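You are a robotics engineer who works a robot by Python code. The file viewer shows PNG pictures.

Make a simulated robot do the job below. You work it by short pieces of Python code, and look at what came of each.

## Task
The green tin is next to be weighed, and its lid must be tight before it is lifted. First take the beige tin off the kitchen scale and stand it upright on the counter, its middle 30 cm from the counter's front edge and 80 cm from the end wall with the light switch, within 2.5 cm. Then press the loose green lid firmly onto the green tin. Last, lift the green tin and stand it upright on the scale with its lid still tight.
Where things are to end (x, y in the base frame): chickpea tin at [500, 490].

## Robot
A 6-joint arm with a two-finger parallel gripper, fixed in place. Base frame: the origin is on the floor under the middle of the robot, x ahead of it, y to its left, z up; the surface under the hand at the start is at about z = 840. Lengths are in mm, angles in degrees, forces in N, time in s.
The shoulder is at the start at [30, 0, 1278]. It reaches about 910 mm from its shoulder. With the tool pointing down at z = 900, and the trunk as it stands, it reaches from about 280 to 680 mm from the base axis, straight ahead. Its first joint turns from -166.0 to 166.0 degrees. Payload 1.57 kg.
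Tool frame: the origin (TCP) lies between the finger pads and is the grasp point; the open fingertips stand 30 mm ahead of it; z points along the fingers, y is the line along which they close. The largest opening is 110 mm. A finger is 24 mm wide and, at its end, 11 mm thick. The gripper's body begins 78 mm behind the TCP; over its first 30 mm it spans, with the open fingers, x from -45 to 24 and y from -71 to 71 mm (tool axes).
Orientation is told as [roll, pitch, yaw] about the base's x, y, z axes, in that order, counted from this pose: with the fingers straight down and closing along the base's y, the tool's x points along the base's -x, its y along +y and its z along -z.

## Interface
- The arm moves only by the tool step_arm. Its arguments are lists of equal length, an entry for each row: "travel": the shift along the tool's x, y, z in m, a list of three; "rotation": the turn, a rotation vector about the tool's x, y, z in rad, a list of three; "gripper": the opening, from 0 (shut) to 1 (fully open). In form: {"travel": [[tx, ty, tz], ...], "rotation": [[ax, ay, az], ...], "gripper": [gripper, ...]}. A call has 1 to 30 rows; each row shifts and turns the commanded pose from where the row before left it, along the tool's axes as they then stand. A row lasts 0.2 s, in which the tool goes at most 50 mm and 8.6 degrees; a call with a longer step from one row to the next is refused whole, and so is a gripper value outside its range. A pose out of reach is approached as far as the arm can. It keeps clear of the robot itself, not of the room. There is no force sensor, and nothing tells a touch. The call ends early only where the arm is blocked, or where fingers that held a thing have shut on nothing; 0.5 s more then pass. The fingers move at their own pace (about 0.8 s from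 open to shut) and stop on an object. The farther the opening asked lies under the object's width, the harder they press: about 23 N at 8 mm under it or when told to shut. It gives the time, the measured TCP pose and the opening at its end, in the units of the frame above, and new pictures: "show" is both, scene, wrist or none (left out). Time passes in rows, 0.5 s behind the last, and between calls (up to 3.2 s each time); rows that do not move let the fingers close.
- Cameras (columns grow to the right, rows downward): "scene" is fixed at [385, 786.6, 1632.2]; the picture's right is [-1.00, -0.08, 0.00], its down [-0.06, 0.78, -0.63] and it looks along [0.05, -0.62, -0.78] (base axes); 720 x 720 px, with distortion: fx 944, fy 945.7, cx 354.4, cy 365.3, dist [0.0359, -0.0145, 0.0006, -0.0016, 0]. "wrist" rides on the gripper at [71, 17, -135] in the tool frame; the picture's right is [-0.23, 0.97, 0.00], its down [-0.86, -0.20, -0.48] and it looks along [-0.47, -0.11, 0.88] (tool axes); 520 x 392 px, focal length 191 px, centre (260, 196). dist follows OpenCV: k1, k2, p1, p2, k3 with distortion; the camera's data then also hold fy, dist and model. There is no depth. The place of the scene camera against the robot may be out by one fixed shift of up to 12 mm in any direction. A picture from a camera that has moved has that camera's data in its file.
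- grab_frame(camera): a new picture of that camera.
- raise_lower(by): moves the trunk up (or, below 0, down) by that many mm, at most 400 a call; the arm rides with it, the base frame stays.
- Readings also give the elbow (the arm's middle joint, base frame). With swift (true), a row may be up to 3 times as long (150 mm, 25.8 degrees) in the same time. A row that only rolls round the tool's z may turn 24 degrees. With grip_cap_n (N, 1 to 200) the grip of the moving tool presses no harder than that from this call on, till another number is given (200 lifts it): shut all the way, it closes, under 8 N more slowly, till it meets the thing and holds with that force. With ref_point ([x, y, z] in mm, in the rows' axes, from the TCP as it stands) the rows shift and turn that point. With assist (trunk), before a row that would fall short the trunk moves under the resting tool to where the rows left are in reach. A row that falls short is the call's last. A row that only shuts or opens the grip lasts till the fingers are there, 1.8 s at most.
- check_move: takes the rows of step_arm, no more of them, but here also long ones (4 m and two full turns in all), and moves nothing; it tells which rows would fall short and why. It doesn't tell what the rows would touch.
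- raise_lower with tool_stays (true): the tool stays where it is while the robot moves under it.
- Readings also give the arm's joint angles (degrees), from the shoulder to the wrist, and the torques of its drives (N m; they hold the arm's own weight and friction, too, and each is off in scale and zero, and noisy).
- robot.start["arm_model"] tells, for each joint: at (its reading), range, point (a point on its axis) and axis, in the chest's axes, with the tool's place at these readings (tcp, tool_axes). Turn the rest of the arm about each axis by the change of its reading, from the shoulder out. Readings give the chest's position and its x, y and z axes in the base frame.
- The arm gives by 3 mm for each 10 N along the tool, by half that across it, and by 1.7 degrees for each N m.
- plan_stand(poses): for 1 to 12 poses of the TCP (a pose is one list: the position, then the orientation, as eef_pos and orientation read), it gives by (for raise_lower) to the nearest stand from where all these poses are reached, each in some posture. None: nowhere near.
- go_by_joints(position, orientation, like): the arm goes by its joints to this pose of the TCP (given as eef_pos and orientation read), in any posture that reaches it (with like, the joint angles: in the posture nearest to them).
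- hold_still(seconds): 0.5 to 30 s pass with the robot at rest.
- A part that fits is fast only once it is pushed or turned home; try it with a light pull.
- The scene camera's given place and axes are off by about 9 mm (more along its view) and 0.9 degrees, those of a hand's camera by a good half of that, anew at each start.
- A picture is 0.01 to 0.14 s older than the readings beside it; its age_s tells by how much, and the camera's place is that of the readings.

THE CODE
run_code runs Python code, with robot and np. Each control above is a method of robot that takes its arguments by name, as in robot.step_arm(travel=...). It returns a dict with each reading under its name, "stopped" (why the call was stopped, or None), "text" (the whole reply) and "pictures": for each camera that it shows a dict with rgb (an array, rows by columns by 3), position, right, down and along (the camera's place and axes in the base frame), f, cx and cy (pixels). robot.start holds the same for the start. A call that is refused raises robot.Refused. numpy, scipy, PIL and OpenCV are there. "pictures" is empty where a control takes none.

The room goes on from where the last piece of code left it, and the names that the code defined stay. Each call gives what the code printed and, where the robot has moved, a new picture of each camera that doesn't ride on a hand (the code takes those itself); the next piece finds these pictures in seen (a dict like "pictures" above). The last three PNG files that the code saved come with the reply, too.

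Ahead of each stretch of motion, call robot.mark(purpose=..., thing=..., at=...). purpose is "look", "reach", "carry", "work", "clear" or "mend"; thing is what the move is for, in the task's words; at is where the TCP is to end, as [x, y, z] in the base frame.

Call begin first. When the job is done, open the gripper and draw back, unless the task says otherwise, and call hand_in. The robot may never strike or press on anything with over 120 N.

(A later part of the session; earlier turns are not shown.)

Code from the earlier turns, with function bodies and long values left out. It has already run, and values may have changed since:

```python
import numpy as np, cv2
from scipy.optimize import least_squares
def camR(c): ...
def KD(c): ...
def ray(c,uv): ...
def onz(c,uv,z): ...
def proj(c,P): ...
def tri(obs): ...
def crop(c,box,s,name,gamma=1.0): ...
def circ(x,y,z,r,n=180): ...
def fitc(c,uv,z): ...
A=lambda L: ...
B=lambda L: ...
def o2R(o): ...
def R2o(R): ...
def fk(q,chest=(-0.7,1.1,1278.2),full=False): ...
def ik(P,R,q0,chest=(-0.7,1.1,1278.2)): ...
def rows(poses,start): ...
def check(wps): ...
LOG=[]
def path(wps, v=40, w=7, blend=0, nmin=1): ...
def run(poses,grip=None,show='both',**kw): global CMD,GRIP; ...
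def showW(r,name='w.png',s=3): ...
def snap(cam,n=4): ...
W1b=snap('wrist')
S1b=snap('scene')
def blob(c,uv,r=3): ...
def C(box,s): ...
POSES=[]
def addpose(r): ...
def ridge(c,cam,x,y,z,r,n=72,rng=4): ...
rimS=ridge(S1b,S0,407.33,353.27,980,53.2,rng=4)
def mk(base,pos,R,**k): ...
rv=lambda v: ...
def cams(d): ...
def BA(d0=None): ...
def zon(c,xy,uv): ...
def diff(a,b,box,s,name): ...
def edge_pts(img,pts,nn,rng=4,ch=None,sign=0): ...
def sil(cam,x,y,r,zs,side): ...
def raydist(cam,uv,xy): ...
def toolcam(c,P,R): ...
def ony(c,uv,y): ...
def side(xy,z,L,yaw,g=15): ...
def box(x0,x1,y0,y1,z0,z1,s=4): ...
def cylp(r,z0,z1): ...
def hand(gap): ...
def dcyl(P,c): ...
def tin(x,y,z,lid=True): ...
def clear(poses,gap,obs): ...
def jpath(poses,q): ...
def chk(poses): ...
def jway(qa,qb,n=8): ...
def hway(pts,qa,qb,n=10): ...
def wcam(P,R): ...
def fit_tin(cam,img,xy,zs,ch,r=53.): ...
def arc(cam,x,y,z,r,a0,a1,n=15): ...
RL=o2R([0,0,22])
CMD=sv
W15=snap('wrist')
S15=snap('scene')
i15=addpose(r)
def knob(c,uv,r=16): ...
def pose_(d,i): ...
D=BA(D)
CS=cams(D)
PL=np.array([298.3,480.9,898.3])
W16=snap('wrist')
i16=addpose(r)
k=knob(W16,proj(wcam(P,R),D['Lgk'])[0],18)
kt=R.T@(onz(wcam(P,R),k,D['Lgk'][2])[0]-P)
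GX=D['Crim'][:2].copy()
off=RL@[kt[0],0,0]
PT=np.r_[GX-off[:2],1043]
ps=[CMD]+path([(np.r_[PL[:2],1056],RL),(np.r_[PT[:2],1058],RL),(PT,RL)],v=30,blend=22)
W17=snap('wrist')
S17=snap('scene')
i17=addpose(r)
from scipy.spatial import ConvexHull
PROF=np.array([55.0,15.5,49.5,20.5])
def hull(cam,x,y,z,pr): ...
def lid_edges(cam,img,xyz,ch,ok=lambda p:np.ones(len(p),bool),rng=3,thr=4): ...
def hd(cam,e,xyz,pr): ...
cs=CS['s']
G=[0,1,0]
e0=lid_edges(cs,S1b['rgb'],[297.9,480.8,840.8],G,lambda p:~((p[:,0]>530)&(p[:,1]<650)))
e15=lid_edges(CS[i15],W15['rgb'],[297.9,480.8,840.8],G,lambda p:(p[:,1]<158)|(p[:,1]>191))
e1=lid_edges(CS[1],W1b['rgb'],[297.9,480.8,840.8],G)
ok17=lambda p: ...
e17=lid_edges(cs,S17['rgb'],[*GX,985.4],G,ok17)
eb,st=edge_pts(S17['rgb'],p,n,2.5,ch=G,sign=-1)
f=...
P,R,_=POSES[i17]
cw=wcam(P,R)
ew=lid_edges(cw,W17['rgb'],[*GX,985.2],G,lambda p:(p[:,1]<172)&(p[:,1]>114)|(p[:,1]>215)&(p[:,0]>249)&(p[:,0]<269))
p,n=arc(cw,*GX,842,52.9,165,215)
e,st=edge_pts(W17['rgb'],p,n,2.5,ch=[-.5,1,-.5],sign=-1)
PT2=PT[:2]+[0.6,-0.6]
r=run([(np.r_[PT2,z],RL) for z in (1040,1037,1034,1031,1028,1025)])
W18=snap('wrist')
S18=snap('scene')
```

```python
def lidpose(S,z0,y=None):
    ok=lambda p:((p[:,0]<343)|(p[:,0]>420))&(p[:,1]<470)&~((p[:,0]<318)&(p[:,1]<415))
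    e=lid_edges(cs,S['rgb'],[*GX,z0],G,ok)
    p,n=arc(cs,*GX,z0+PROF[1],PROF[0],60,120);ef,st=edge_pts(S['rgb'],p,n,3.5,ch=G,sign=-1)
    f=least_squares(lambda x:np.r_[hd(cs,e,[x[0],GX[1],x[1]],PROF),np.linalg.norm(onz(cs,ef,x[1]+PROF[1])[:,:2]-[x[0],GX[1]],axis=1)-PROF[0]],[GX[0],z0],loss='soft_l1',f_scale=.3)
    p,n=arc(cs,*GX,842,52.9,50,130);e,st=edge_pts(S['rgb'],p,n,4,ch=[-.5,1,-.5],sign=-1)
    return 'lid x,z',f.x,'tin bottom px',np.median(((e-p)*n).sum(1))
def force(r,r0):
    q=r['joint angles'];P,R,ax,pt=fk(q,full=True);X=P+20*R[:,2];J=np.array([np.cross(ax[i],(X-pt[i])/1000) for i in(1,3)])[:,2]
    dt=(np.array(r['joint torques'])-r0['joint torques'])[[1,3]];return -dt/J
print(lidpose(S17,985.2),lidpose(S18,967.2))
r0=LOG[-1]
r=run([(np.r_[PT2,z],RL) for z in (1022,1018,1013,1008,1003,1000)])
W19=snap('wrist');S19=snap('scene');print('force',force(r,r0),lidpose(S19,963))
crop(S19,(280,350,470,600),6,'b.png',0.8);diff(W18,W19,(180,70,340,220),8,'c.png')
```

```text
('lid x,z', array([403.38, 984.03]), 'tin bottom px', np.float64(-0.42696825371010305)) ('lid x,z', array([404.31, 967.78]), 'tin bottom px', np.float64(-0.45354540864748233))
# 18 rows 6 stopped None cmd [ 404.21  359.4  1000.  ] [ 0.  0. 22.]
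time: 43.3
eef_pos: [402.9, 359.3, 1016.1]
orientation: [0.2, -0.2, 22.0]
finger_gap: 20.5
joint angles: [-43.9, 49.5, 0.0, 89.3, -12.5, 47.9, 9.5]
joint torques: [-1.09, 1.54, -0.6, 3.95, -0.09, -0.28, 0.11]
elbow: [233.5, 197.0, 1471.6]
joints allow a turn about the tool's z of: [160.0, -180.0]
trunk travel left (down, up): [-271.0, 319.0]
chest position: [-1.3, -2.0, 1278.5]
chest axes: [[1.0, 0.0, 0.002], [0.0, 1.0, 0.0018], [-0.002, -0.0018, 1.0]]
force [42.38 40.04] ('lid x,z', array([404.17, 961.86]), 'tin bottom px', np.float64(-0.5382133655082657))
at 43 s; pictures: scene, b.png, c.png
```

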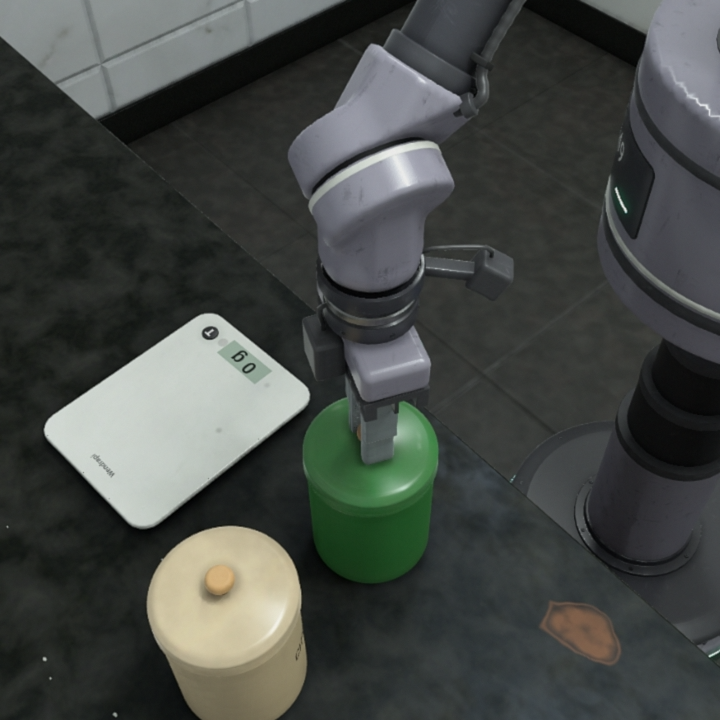

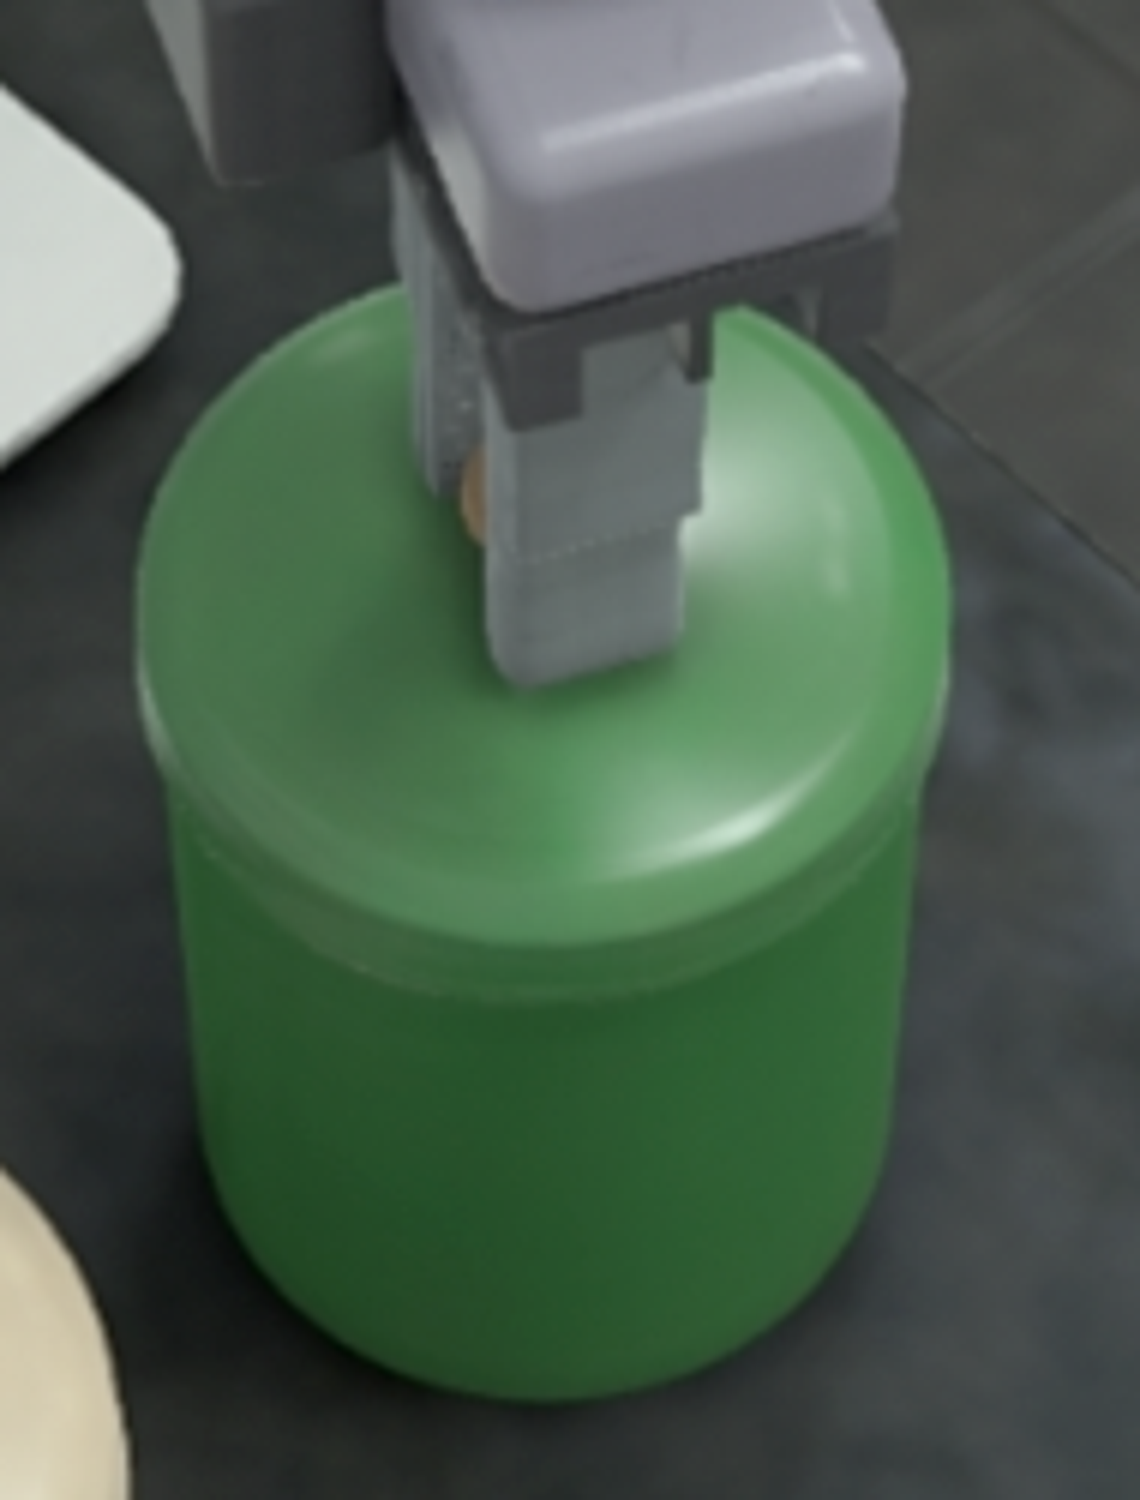

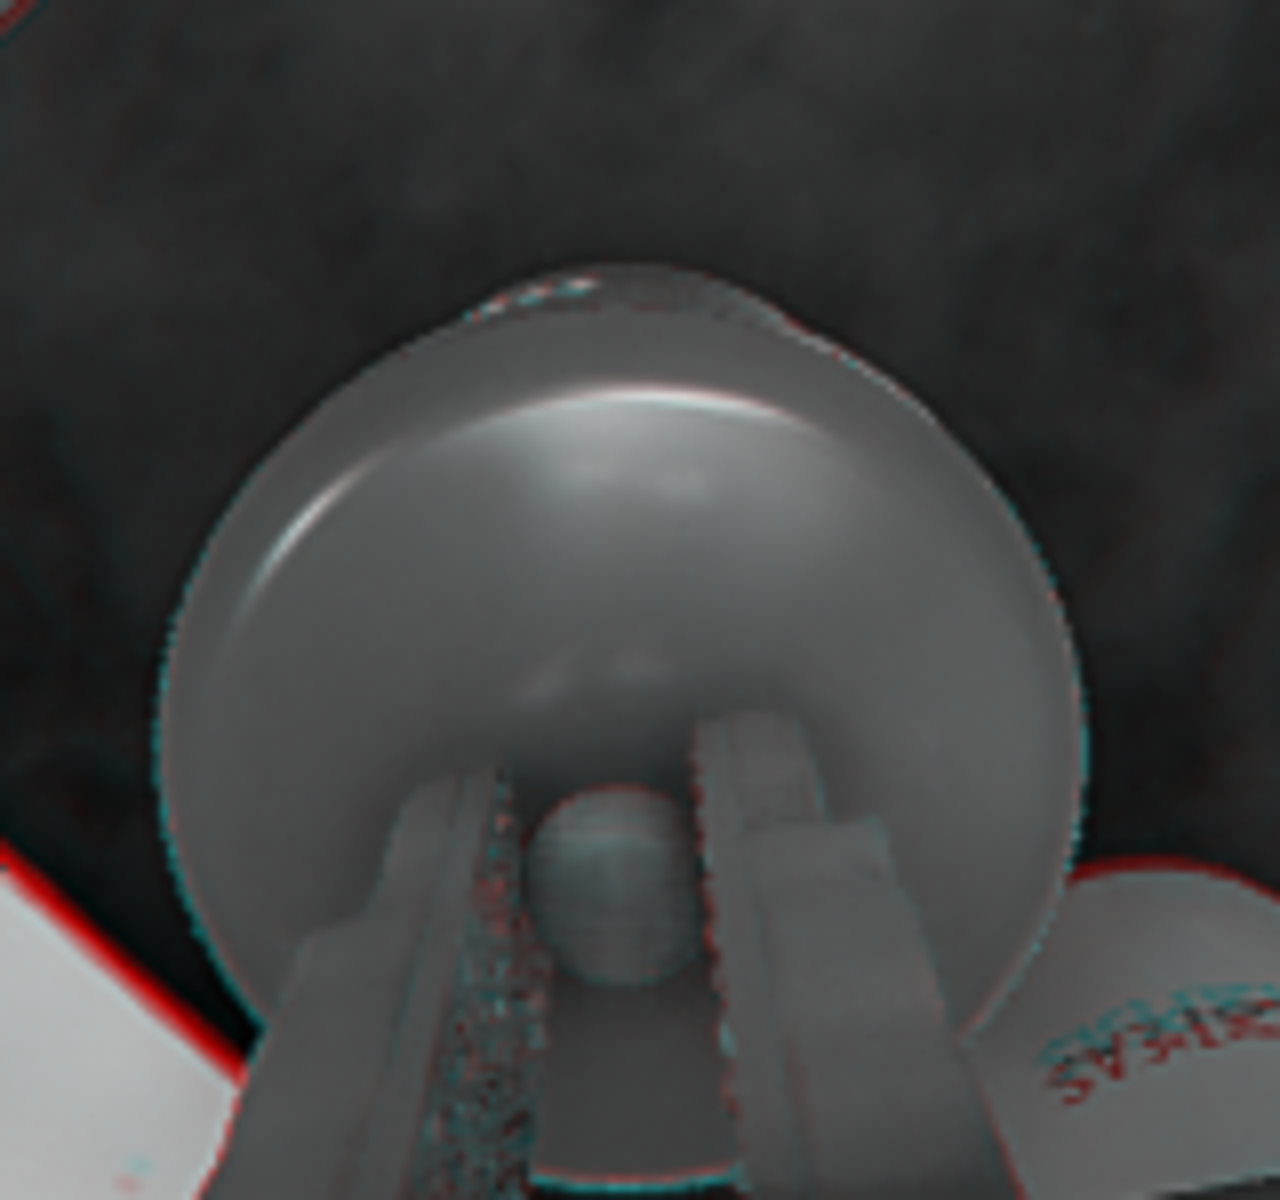

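```python
robot.mark(purpose='work',thing='green lid',at=[PT2[0],PT2[1],1017])
r=run([(np.r_[PT2,z],RL) for z in (1004,1010,1014.5,1017,1018.4)])
W20=snap('wrist');S20=snap('scene',8);print('force',force(r,r0),lidpose(S20,963))
diff(S19,S20,(280,350,470,600),6,'b.png');diff(W19,W20,(180,70,340,220),8,'c.png')
```

```text
# 19 rows 5 stopped None cmd [ 404.21  359.4  1018.4 ] [ 0.  0. 22.]
time: 44.7
eef_pos: [403.2, 359.9, 1018.0]
orientation: [0.0, 0.0, 22.1]
finger_gap: 19.8
joint angles: [-43.9, 48.8, 0.0, 90.0, -12.5, 47.9, 9.5]
joint torques: [-0.44, -20.62, -0.55, -5.63, -0.01, 0.02, 0.17]
elbow: [230.7, 195.4, 1475.9]
joints allow a turn about the tool's z of: [160.0, -180.0]
trunk travel left (down, up): [-271.0, 319.0]
chest position: [0.2, 0.1, 1278.0]
chest axes: [[1.0, 0.0, -0.0001], [0.0, 1.0, 0.0], [0.0001, 0.0, 1.0]]
force [-0.15 -0.51] ('lid x,z', array([404.09, 963.19]), 'tin bottom px', np.float64(-0.4869922307406204))
at 45 s; pictures: scene, b.png, c.png
```

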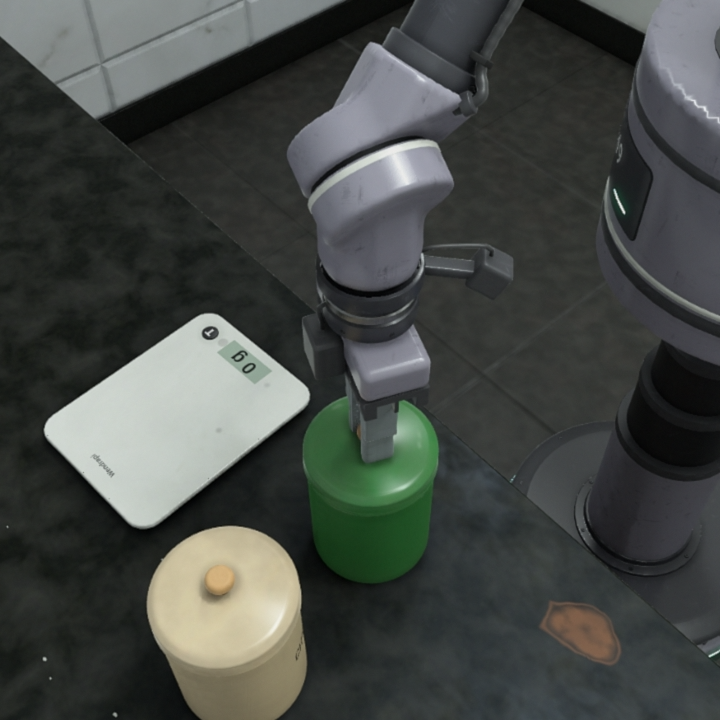

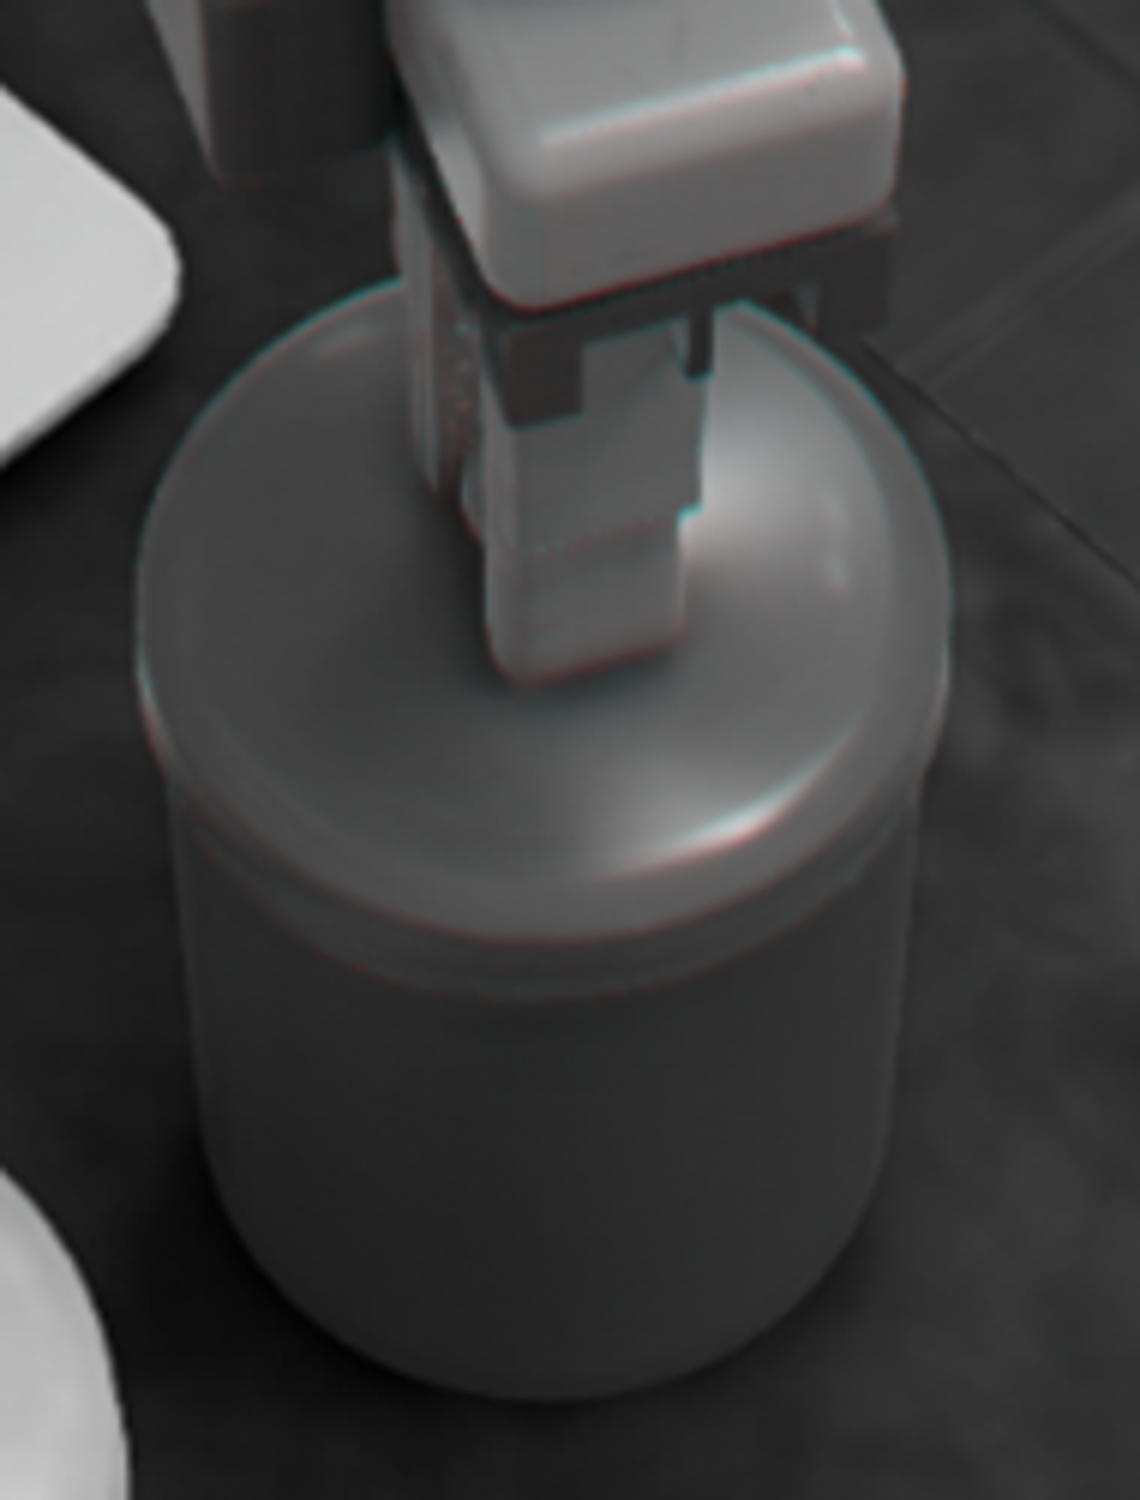

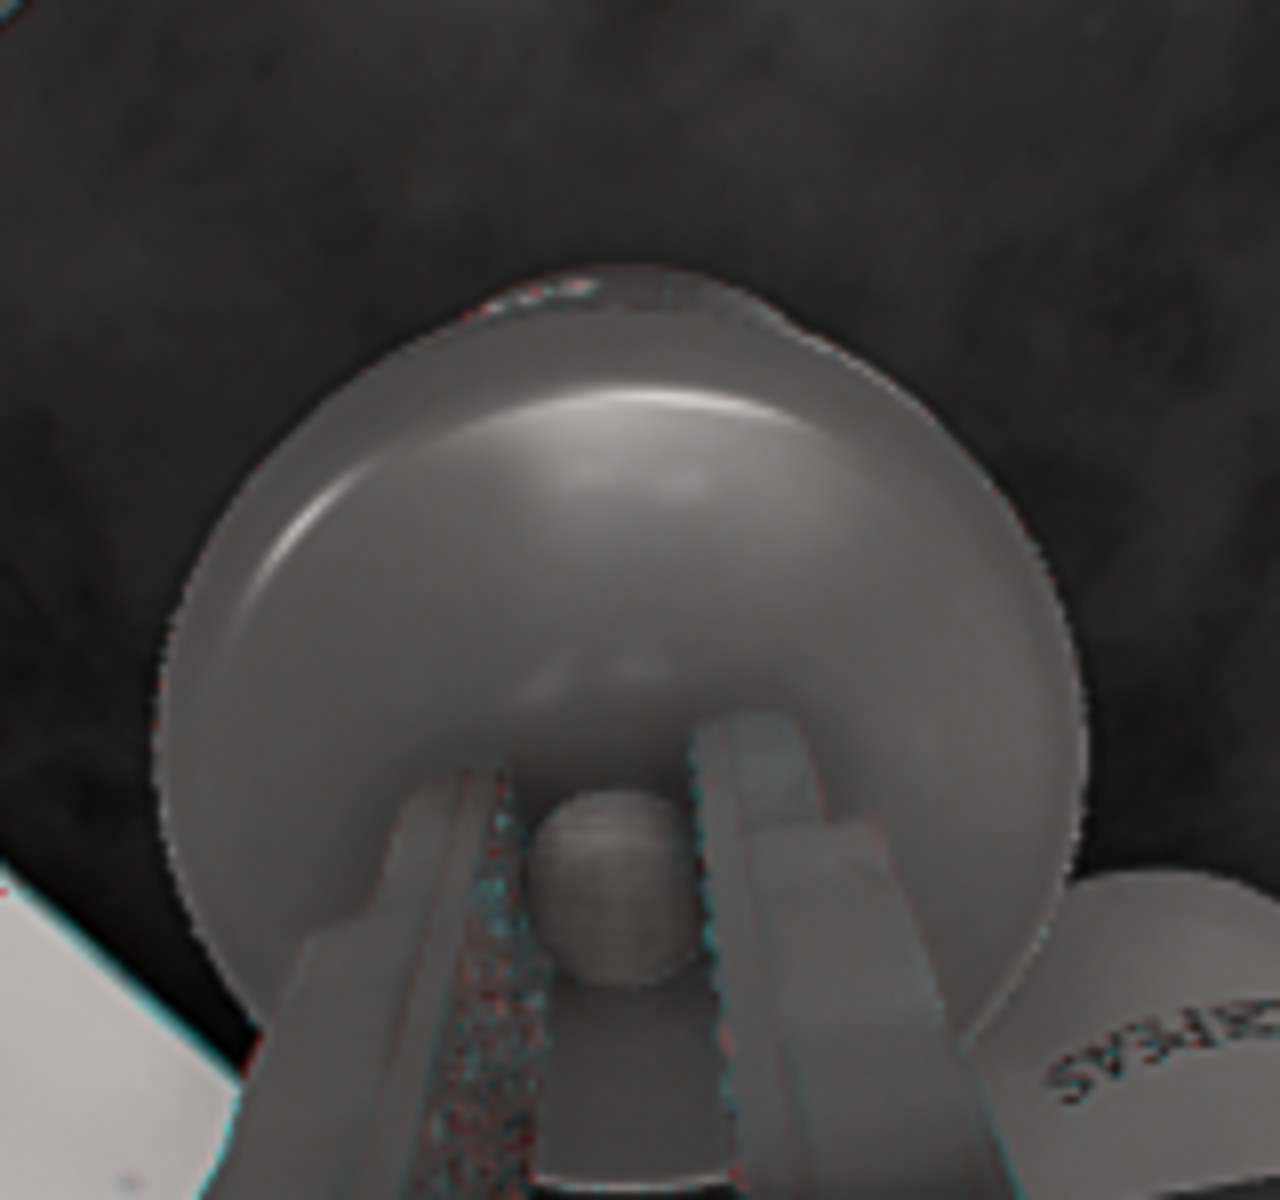

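```python
r=run([(np.r_[PT2,z],RL) for z in (1019.2,1019.9)])
W21=snap('wrist');S21=snap('scene',8);print('force',force(r,r0),lidpose(S21,963))
diff(S20,S21,(280,350,470,600),6,'b.png')
```

```text
# 20 rows 2 stopped None cmd [ 404.21  359.4  1019.9 ] [ 0.  0. 22.]
time: 45.4
eef_pos: [404.0, 359.9, 1020.2]
orientation: [0.0, 0.0, 22.1]
finger_gap: 19.8
joint angles: [-43.9, 48.6, 0.0, 90.0, -12.6, 48.0, 9.4]
joint torques: [-0.19, -20.91, -0.16, -5.88, -0.05, 0.08, 0.03]
elbow: [230.1, 195.4, 1478.6]
joints allow a turn about the tool's z of: [160.0, -180.0]
trunk travel left (down, up): [-271.0, 319.0]
chest position: [0.1, 0.0, 1278.1]
chest axes: [[1.0, 0.0, 0.0], [0.0, 1.0, 0.0], [0.0, 0.0, 1.0]]
force [-0.71 -1.56] ('lid x,z', array([404.18, 964.64]), 'tin bottom px', np.float64(-0.4479905463720919))
at 45 s; pictures: scene, b.png
```

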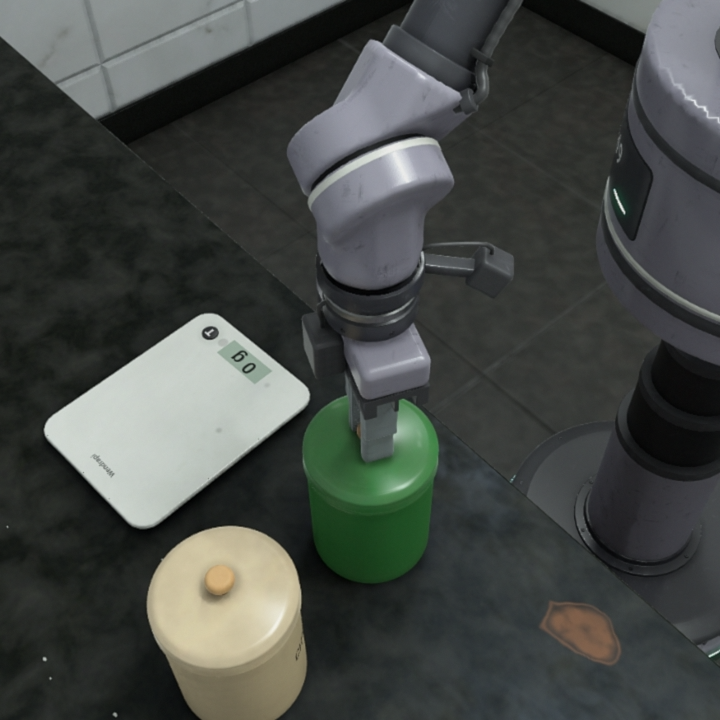

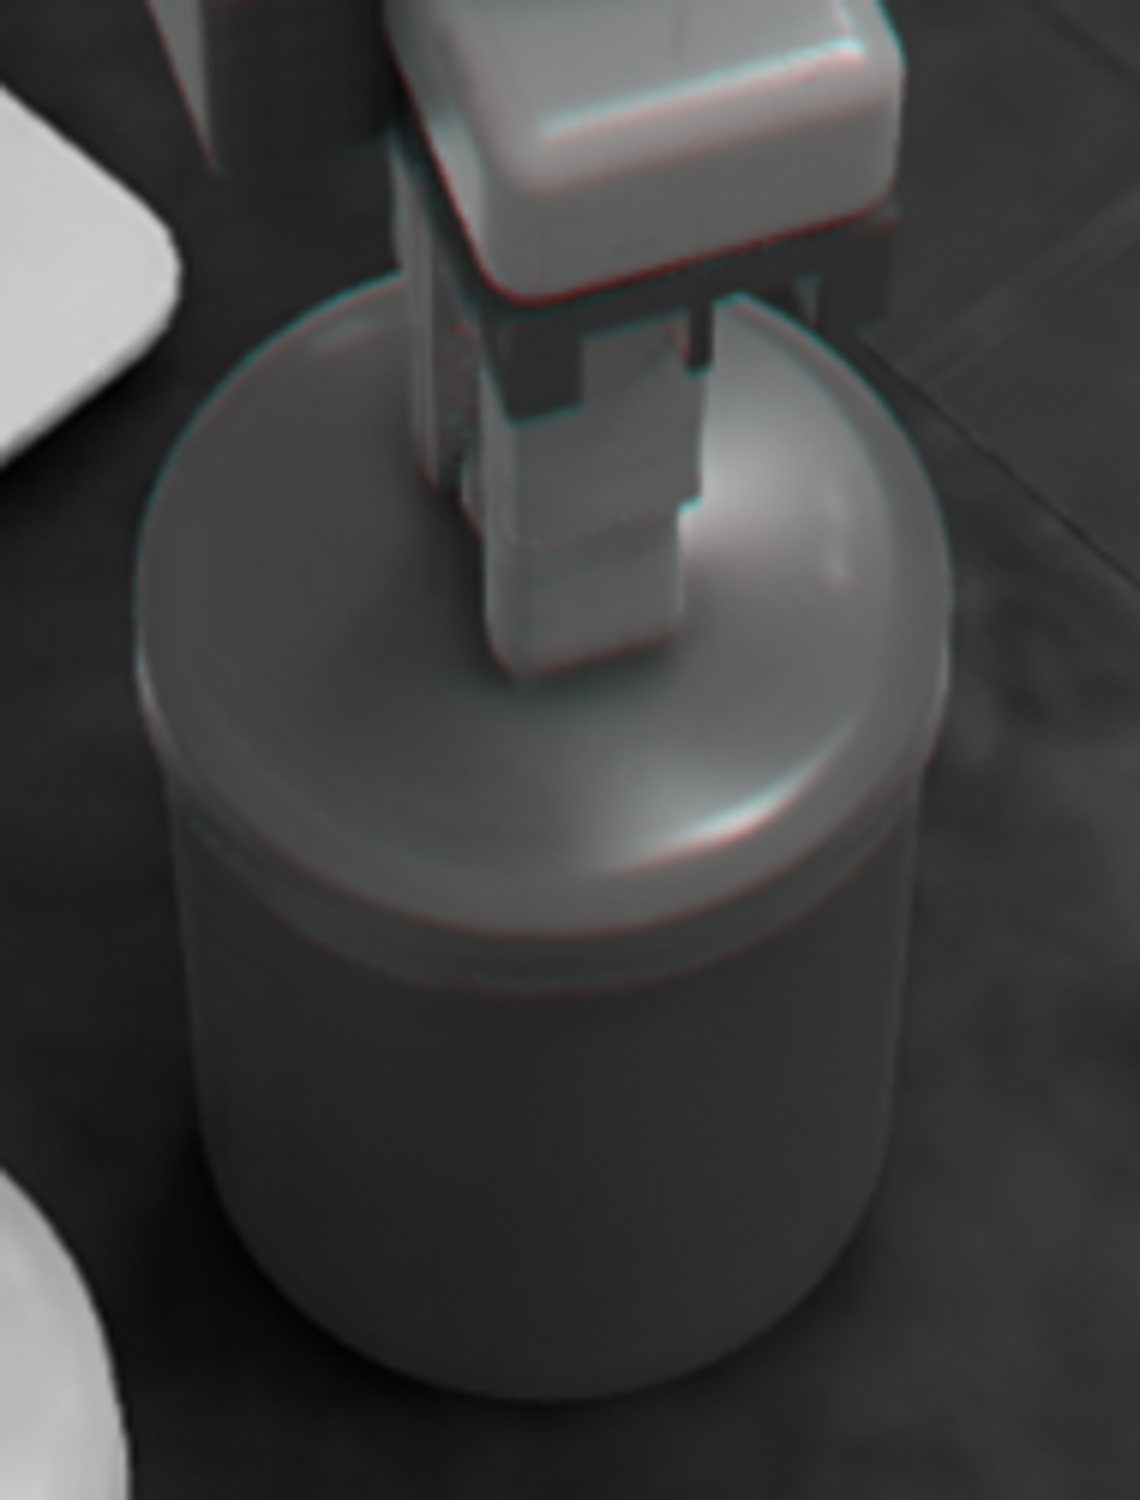

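```python
robot.mark(purpose='work',thing='green lid',at=[PT2[0],PT2[1],1040])
r=run([(np.r_[PT2,z],RL) for z in (1022,1025,1029,1034,1038,1040)])
W22=snap('wrist');S22=snap('scene');print('force',force(r,r0),lidpose(S22,984.5))
diff(S17,S22,(280,350,470,600),6,'b.png')
```

```text
# 21 rows 6 stopped None cmd [ 404.21  359.4  1040.  ] [ 0.  0. 22.]
time: 47.1
eef_pos: [403.9, 360.1, 1040.4]
orientation: [0.1, 0.0, 21.8]
finger_gap: 19.8
joint angles: [-43.9, 46.4, 0.0, 90.1, -13.3, 50.7, 8.7]
joint torques: [-0.71, -19.59, -0.05, -7.04, -0.2, 0.03, 0.16]
elbow: [229.3, 189.6, 1486.2]
joints allow a turn about the tool's z of: [160.0, -180.0]
trunk travel left (down, up): [-271.0, 319.0]
chest position: [0.2, 0.0, 1278.1]
chest axes: [[1.0, 0.0, 0.0], [0.0, 1.0, 0.0], [0.0, 0.0, 1.0]]
force [ 1.83 -6.26] ('lid x,z', array([404.31, 985.24]), 'tin bottom px', np.float64(-0.5351344409007747))
at 47 s; pictures: scene, b.png
```

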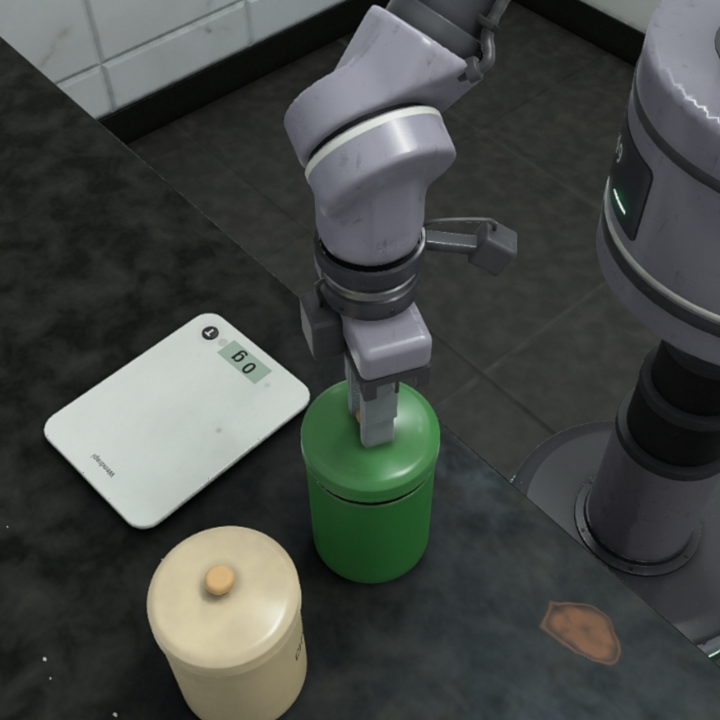

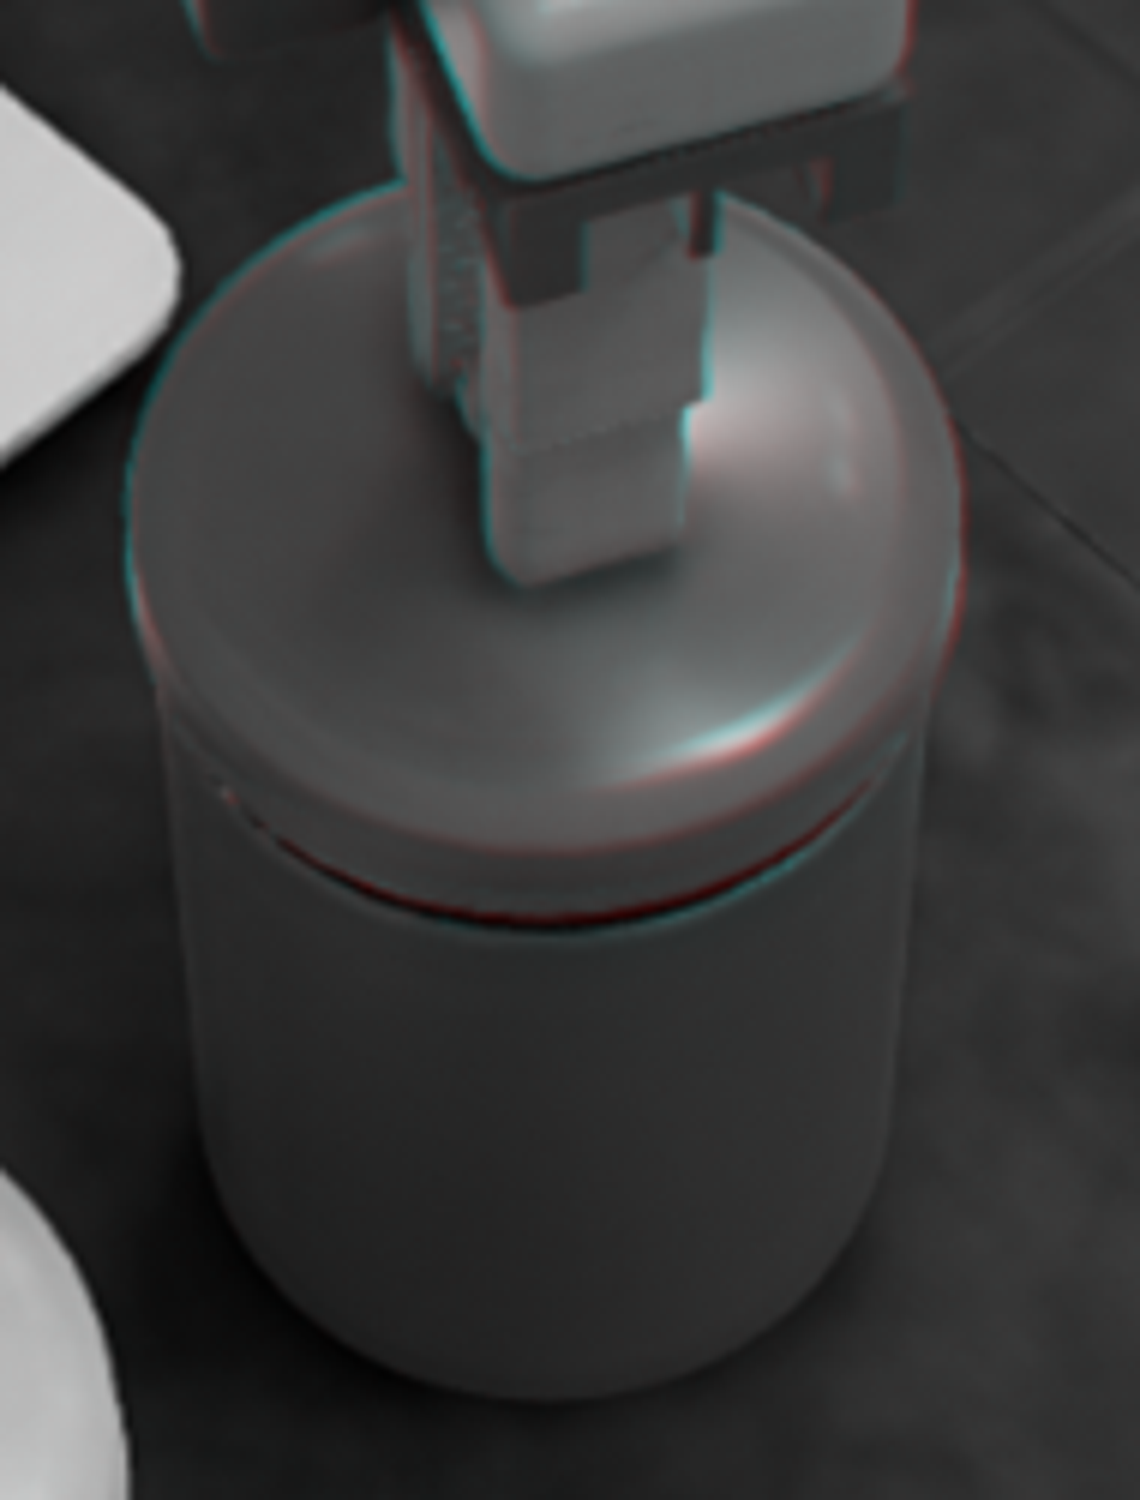

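```python
robot.mark(purpose='work',thing='green lid',at=[PT2[0],PT2[1],1016])
PT2=PT2+[-0.1,0.1]
r=run([(np.r_[PT2,z],RL) for z in (1037,1032,1027,1022,1017,1012,1006,1000,995,991,988,988,988,988)])
W23=snap('wrist');S23=snap('scene');print('force',force(r,r0),lidpose(S23,962))
diff(S19,S23,(280,350,470,600),6,'b.png');diff(W19,W23,(180,70,340,220),8,'c.png')
```

```text
# 22 rows 14 stopped stopped in row 12: the arm was blocked; the commanded pose is now the measured one cmd [404.11 359.5  988.  ] [ 0.  0. 22.]
time: 49.7
eef_pos: [406.3, 360.9, 1016.7]
orientation: [0.1, -0.2, 21.9]
finger_gap: 19.8
joint angles: [-43.9, 49.5, 0.0, 89.0, -12.7, 48.3, 9.4]
joint torques: [-0.6, -17.14, -0.4, -4.62, -0.1, 0.12, 0.05]
elbow: [235.5, 195.5, 1471.5]
joints allow a turn about the tool's z of: [160.0, -180.0]
trunk travel left (down, up): [-271.0, 319.0]
chest position: [-0.2, -1.4, 1277.6]
chest axes: [[1.0, 0.0, 0.0012], [0.0, 1.0, 0.0011], [-0.0012, -0.0011, 1.0]]
stopped in row 12: the arm was blocked; the commanded pose is now the measured one
force [6.51 3.75] ('lid x,z', array([406.09, 960.27]), 'tin bottom px', np.float64(1.0624765778631953))
at 50 s; pictures: scene, b.png, c.png
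```

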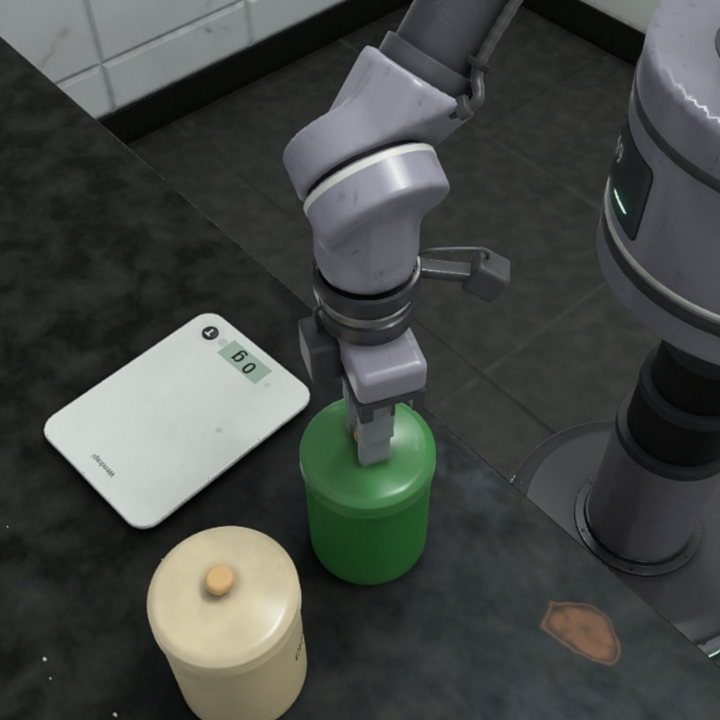

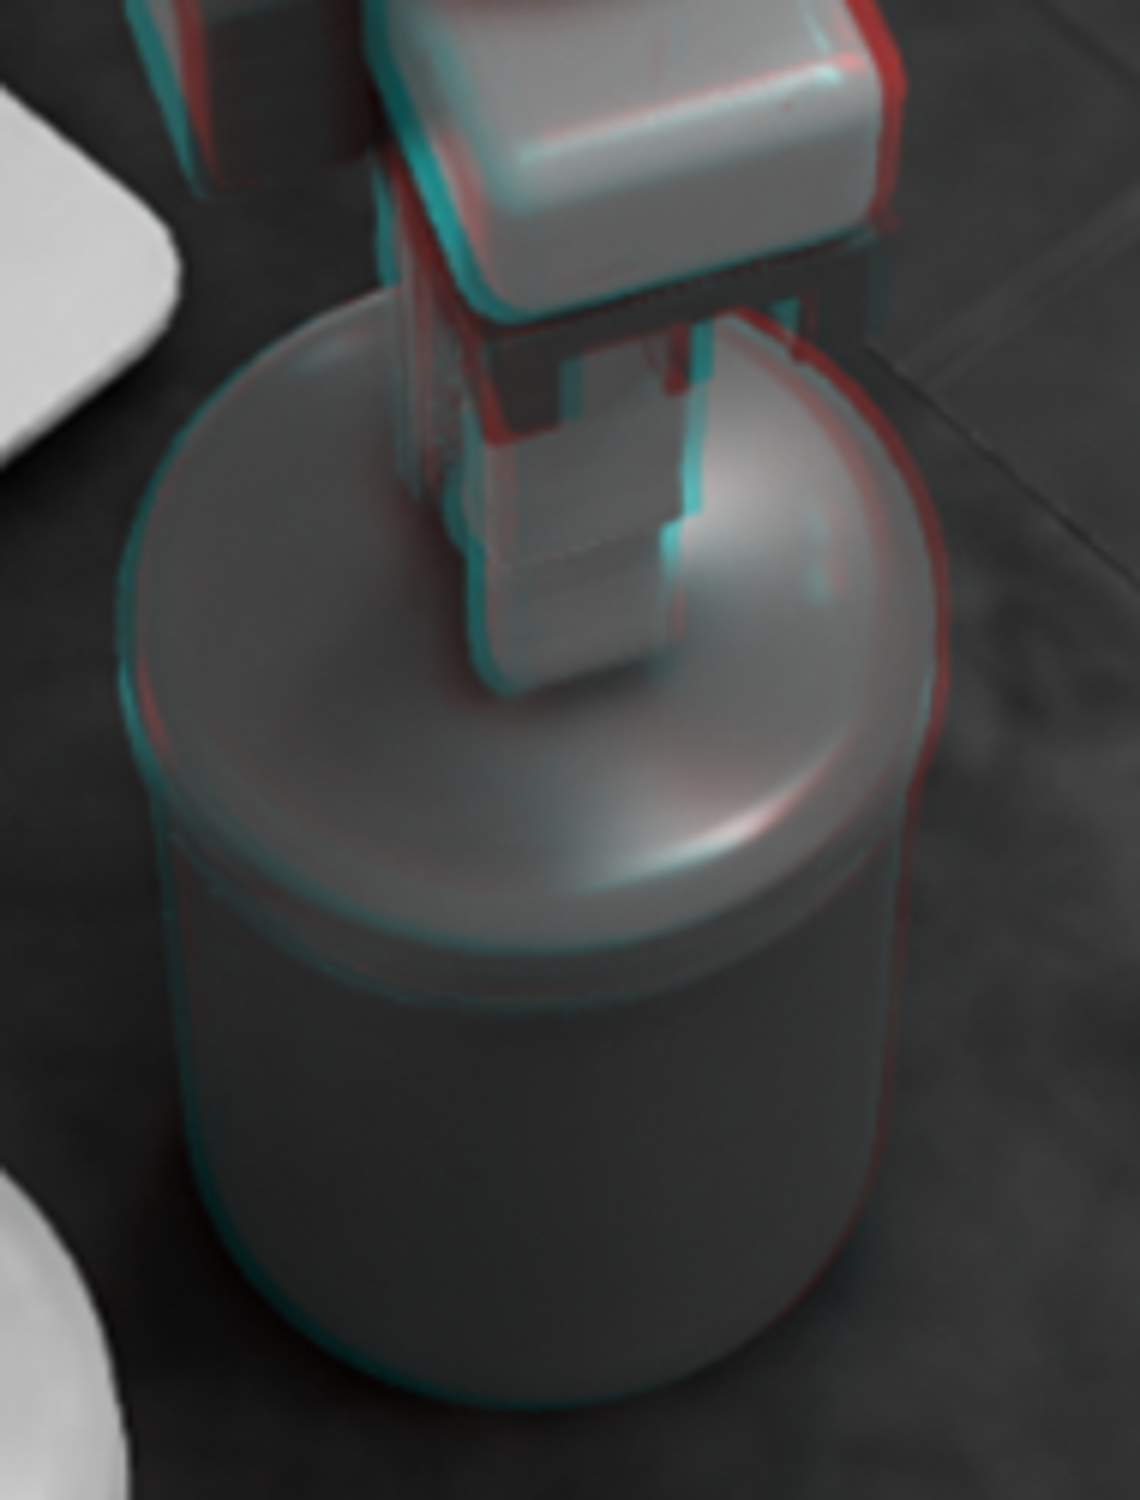

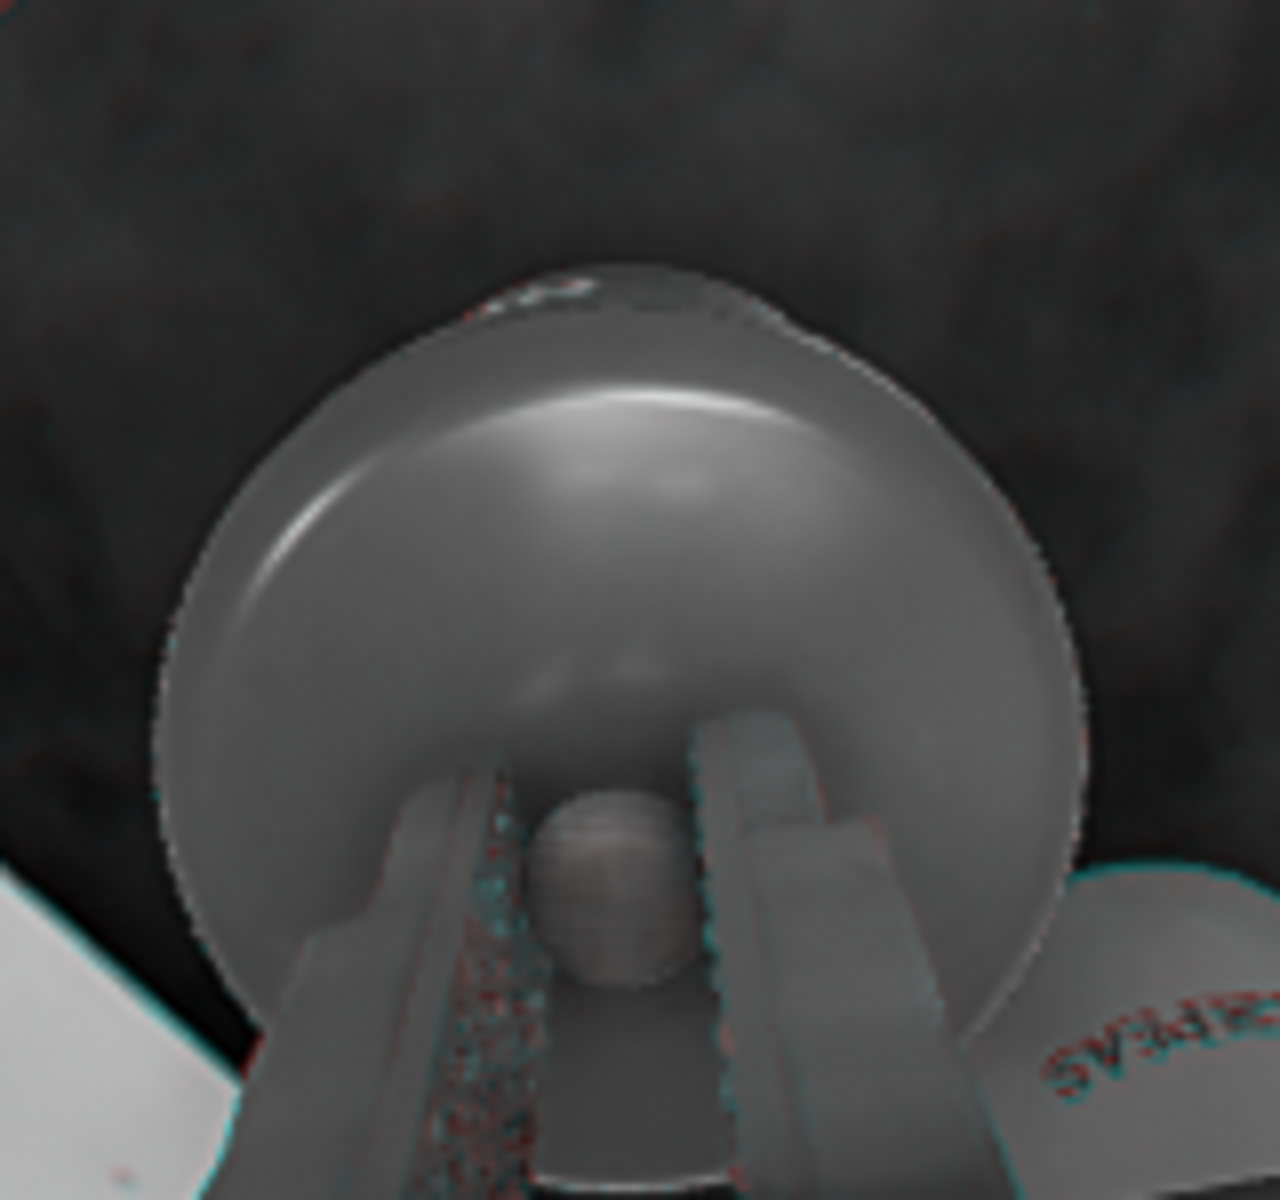

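```python
CMD=(np.array([406.3,361.0,1014.8]),o2R([0.1,-0.2,21.9]))
def tinxy(S,xy,zb=840.8,ch=[-.5,1,-.5]):
    p,n=arc(cs,*xy,zb+1.2,52.9,20,165,40);e,st=edge_pts(S['rgb'],p,n,4,ch=ch,sign=-1)
    return least_squares(lambda x:np.linalg.norm(onz(cs,e,zb+1.2)[:,:2]-x,axis=1)-52.9,xy,loss='soft_l1',f_scale=.3).x
t0=tinxy(S19,GX);t1=tinxy(S23,GX+[2,1.5]);print(t0,t1);GX0=GX.copy();GX=GX0+t1-t0;print(GX,lidpose(S23,962))
Pc=CMD[0].copy();Rc=CMD[1]
r=run([(Pc+[0,0,h],Rc) for h in (1.5,2.8,3.7)])
W24=snap('wrist');S24=snap('scene',8);print('force',force(r,r0),lidpose(S24,963))
diff(S23,S24,(280,350,470,600),6,'b.png')
```

```text
[404.03 359.67] [406.15 361.25]
[406.28 361.81] ('lid x,z', array([406.34, 961.95]), 'tin bottom px', np.float64(-0.5418870221229581))
# 23 rows 3 stopped None cmd [ 406.3  361.  1018.5] [ 0.1 -0.2 21.9]
time: 50.8
eef_pos: [405.3, 361.2, 1018.8]
orientation: [-0.2, 0.1, 22.0]
finger_gap: 19.8
joint angles: [-44.0, 49.2, 0.0, 89.1, -12.8, 48.5, 9.4]
joint torques: [-0.27, -21.2, -0.32, -5.61, 0.0, -0.12, 0.0]
elbow: [236.1, 196.7, 1474.2]
joints allow a turn about the tool's z of: [160.0, -180.0]
trunk travel left (down, up): [-271.0, 319.0]
chest position: [-0.8, -0.9, 1277.5]
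chest axes: [[1.0, 0.0, 0.0], [0.0, 1.0, 0.0001], [0.0, -0.0001, 1.0]]
force [-1.26 -0.42] ('lid x,z', array([406.27, 962.37]), 'tin bottom px', np.float64(-0.47679756085132724))
at 51 s; pictures: scene, b.png
```

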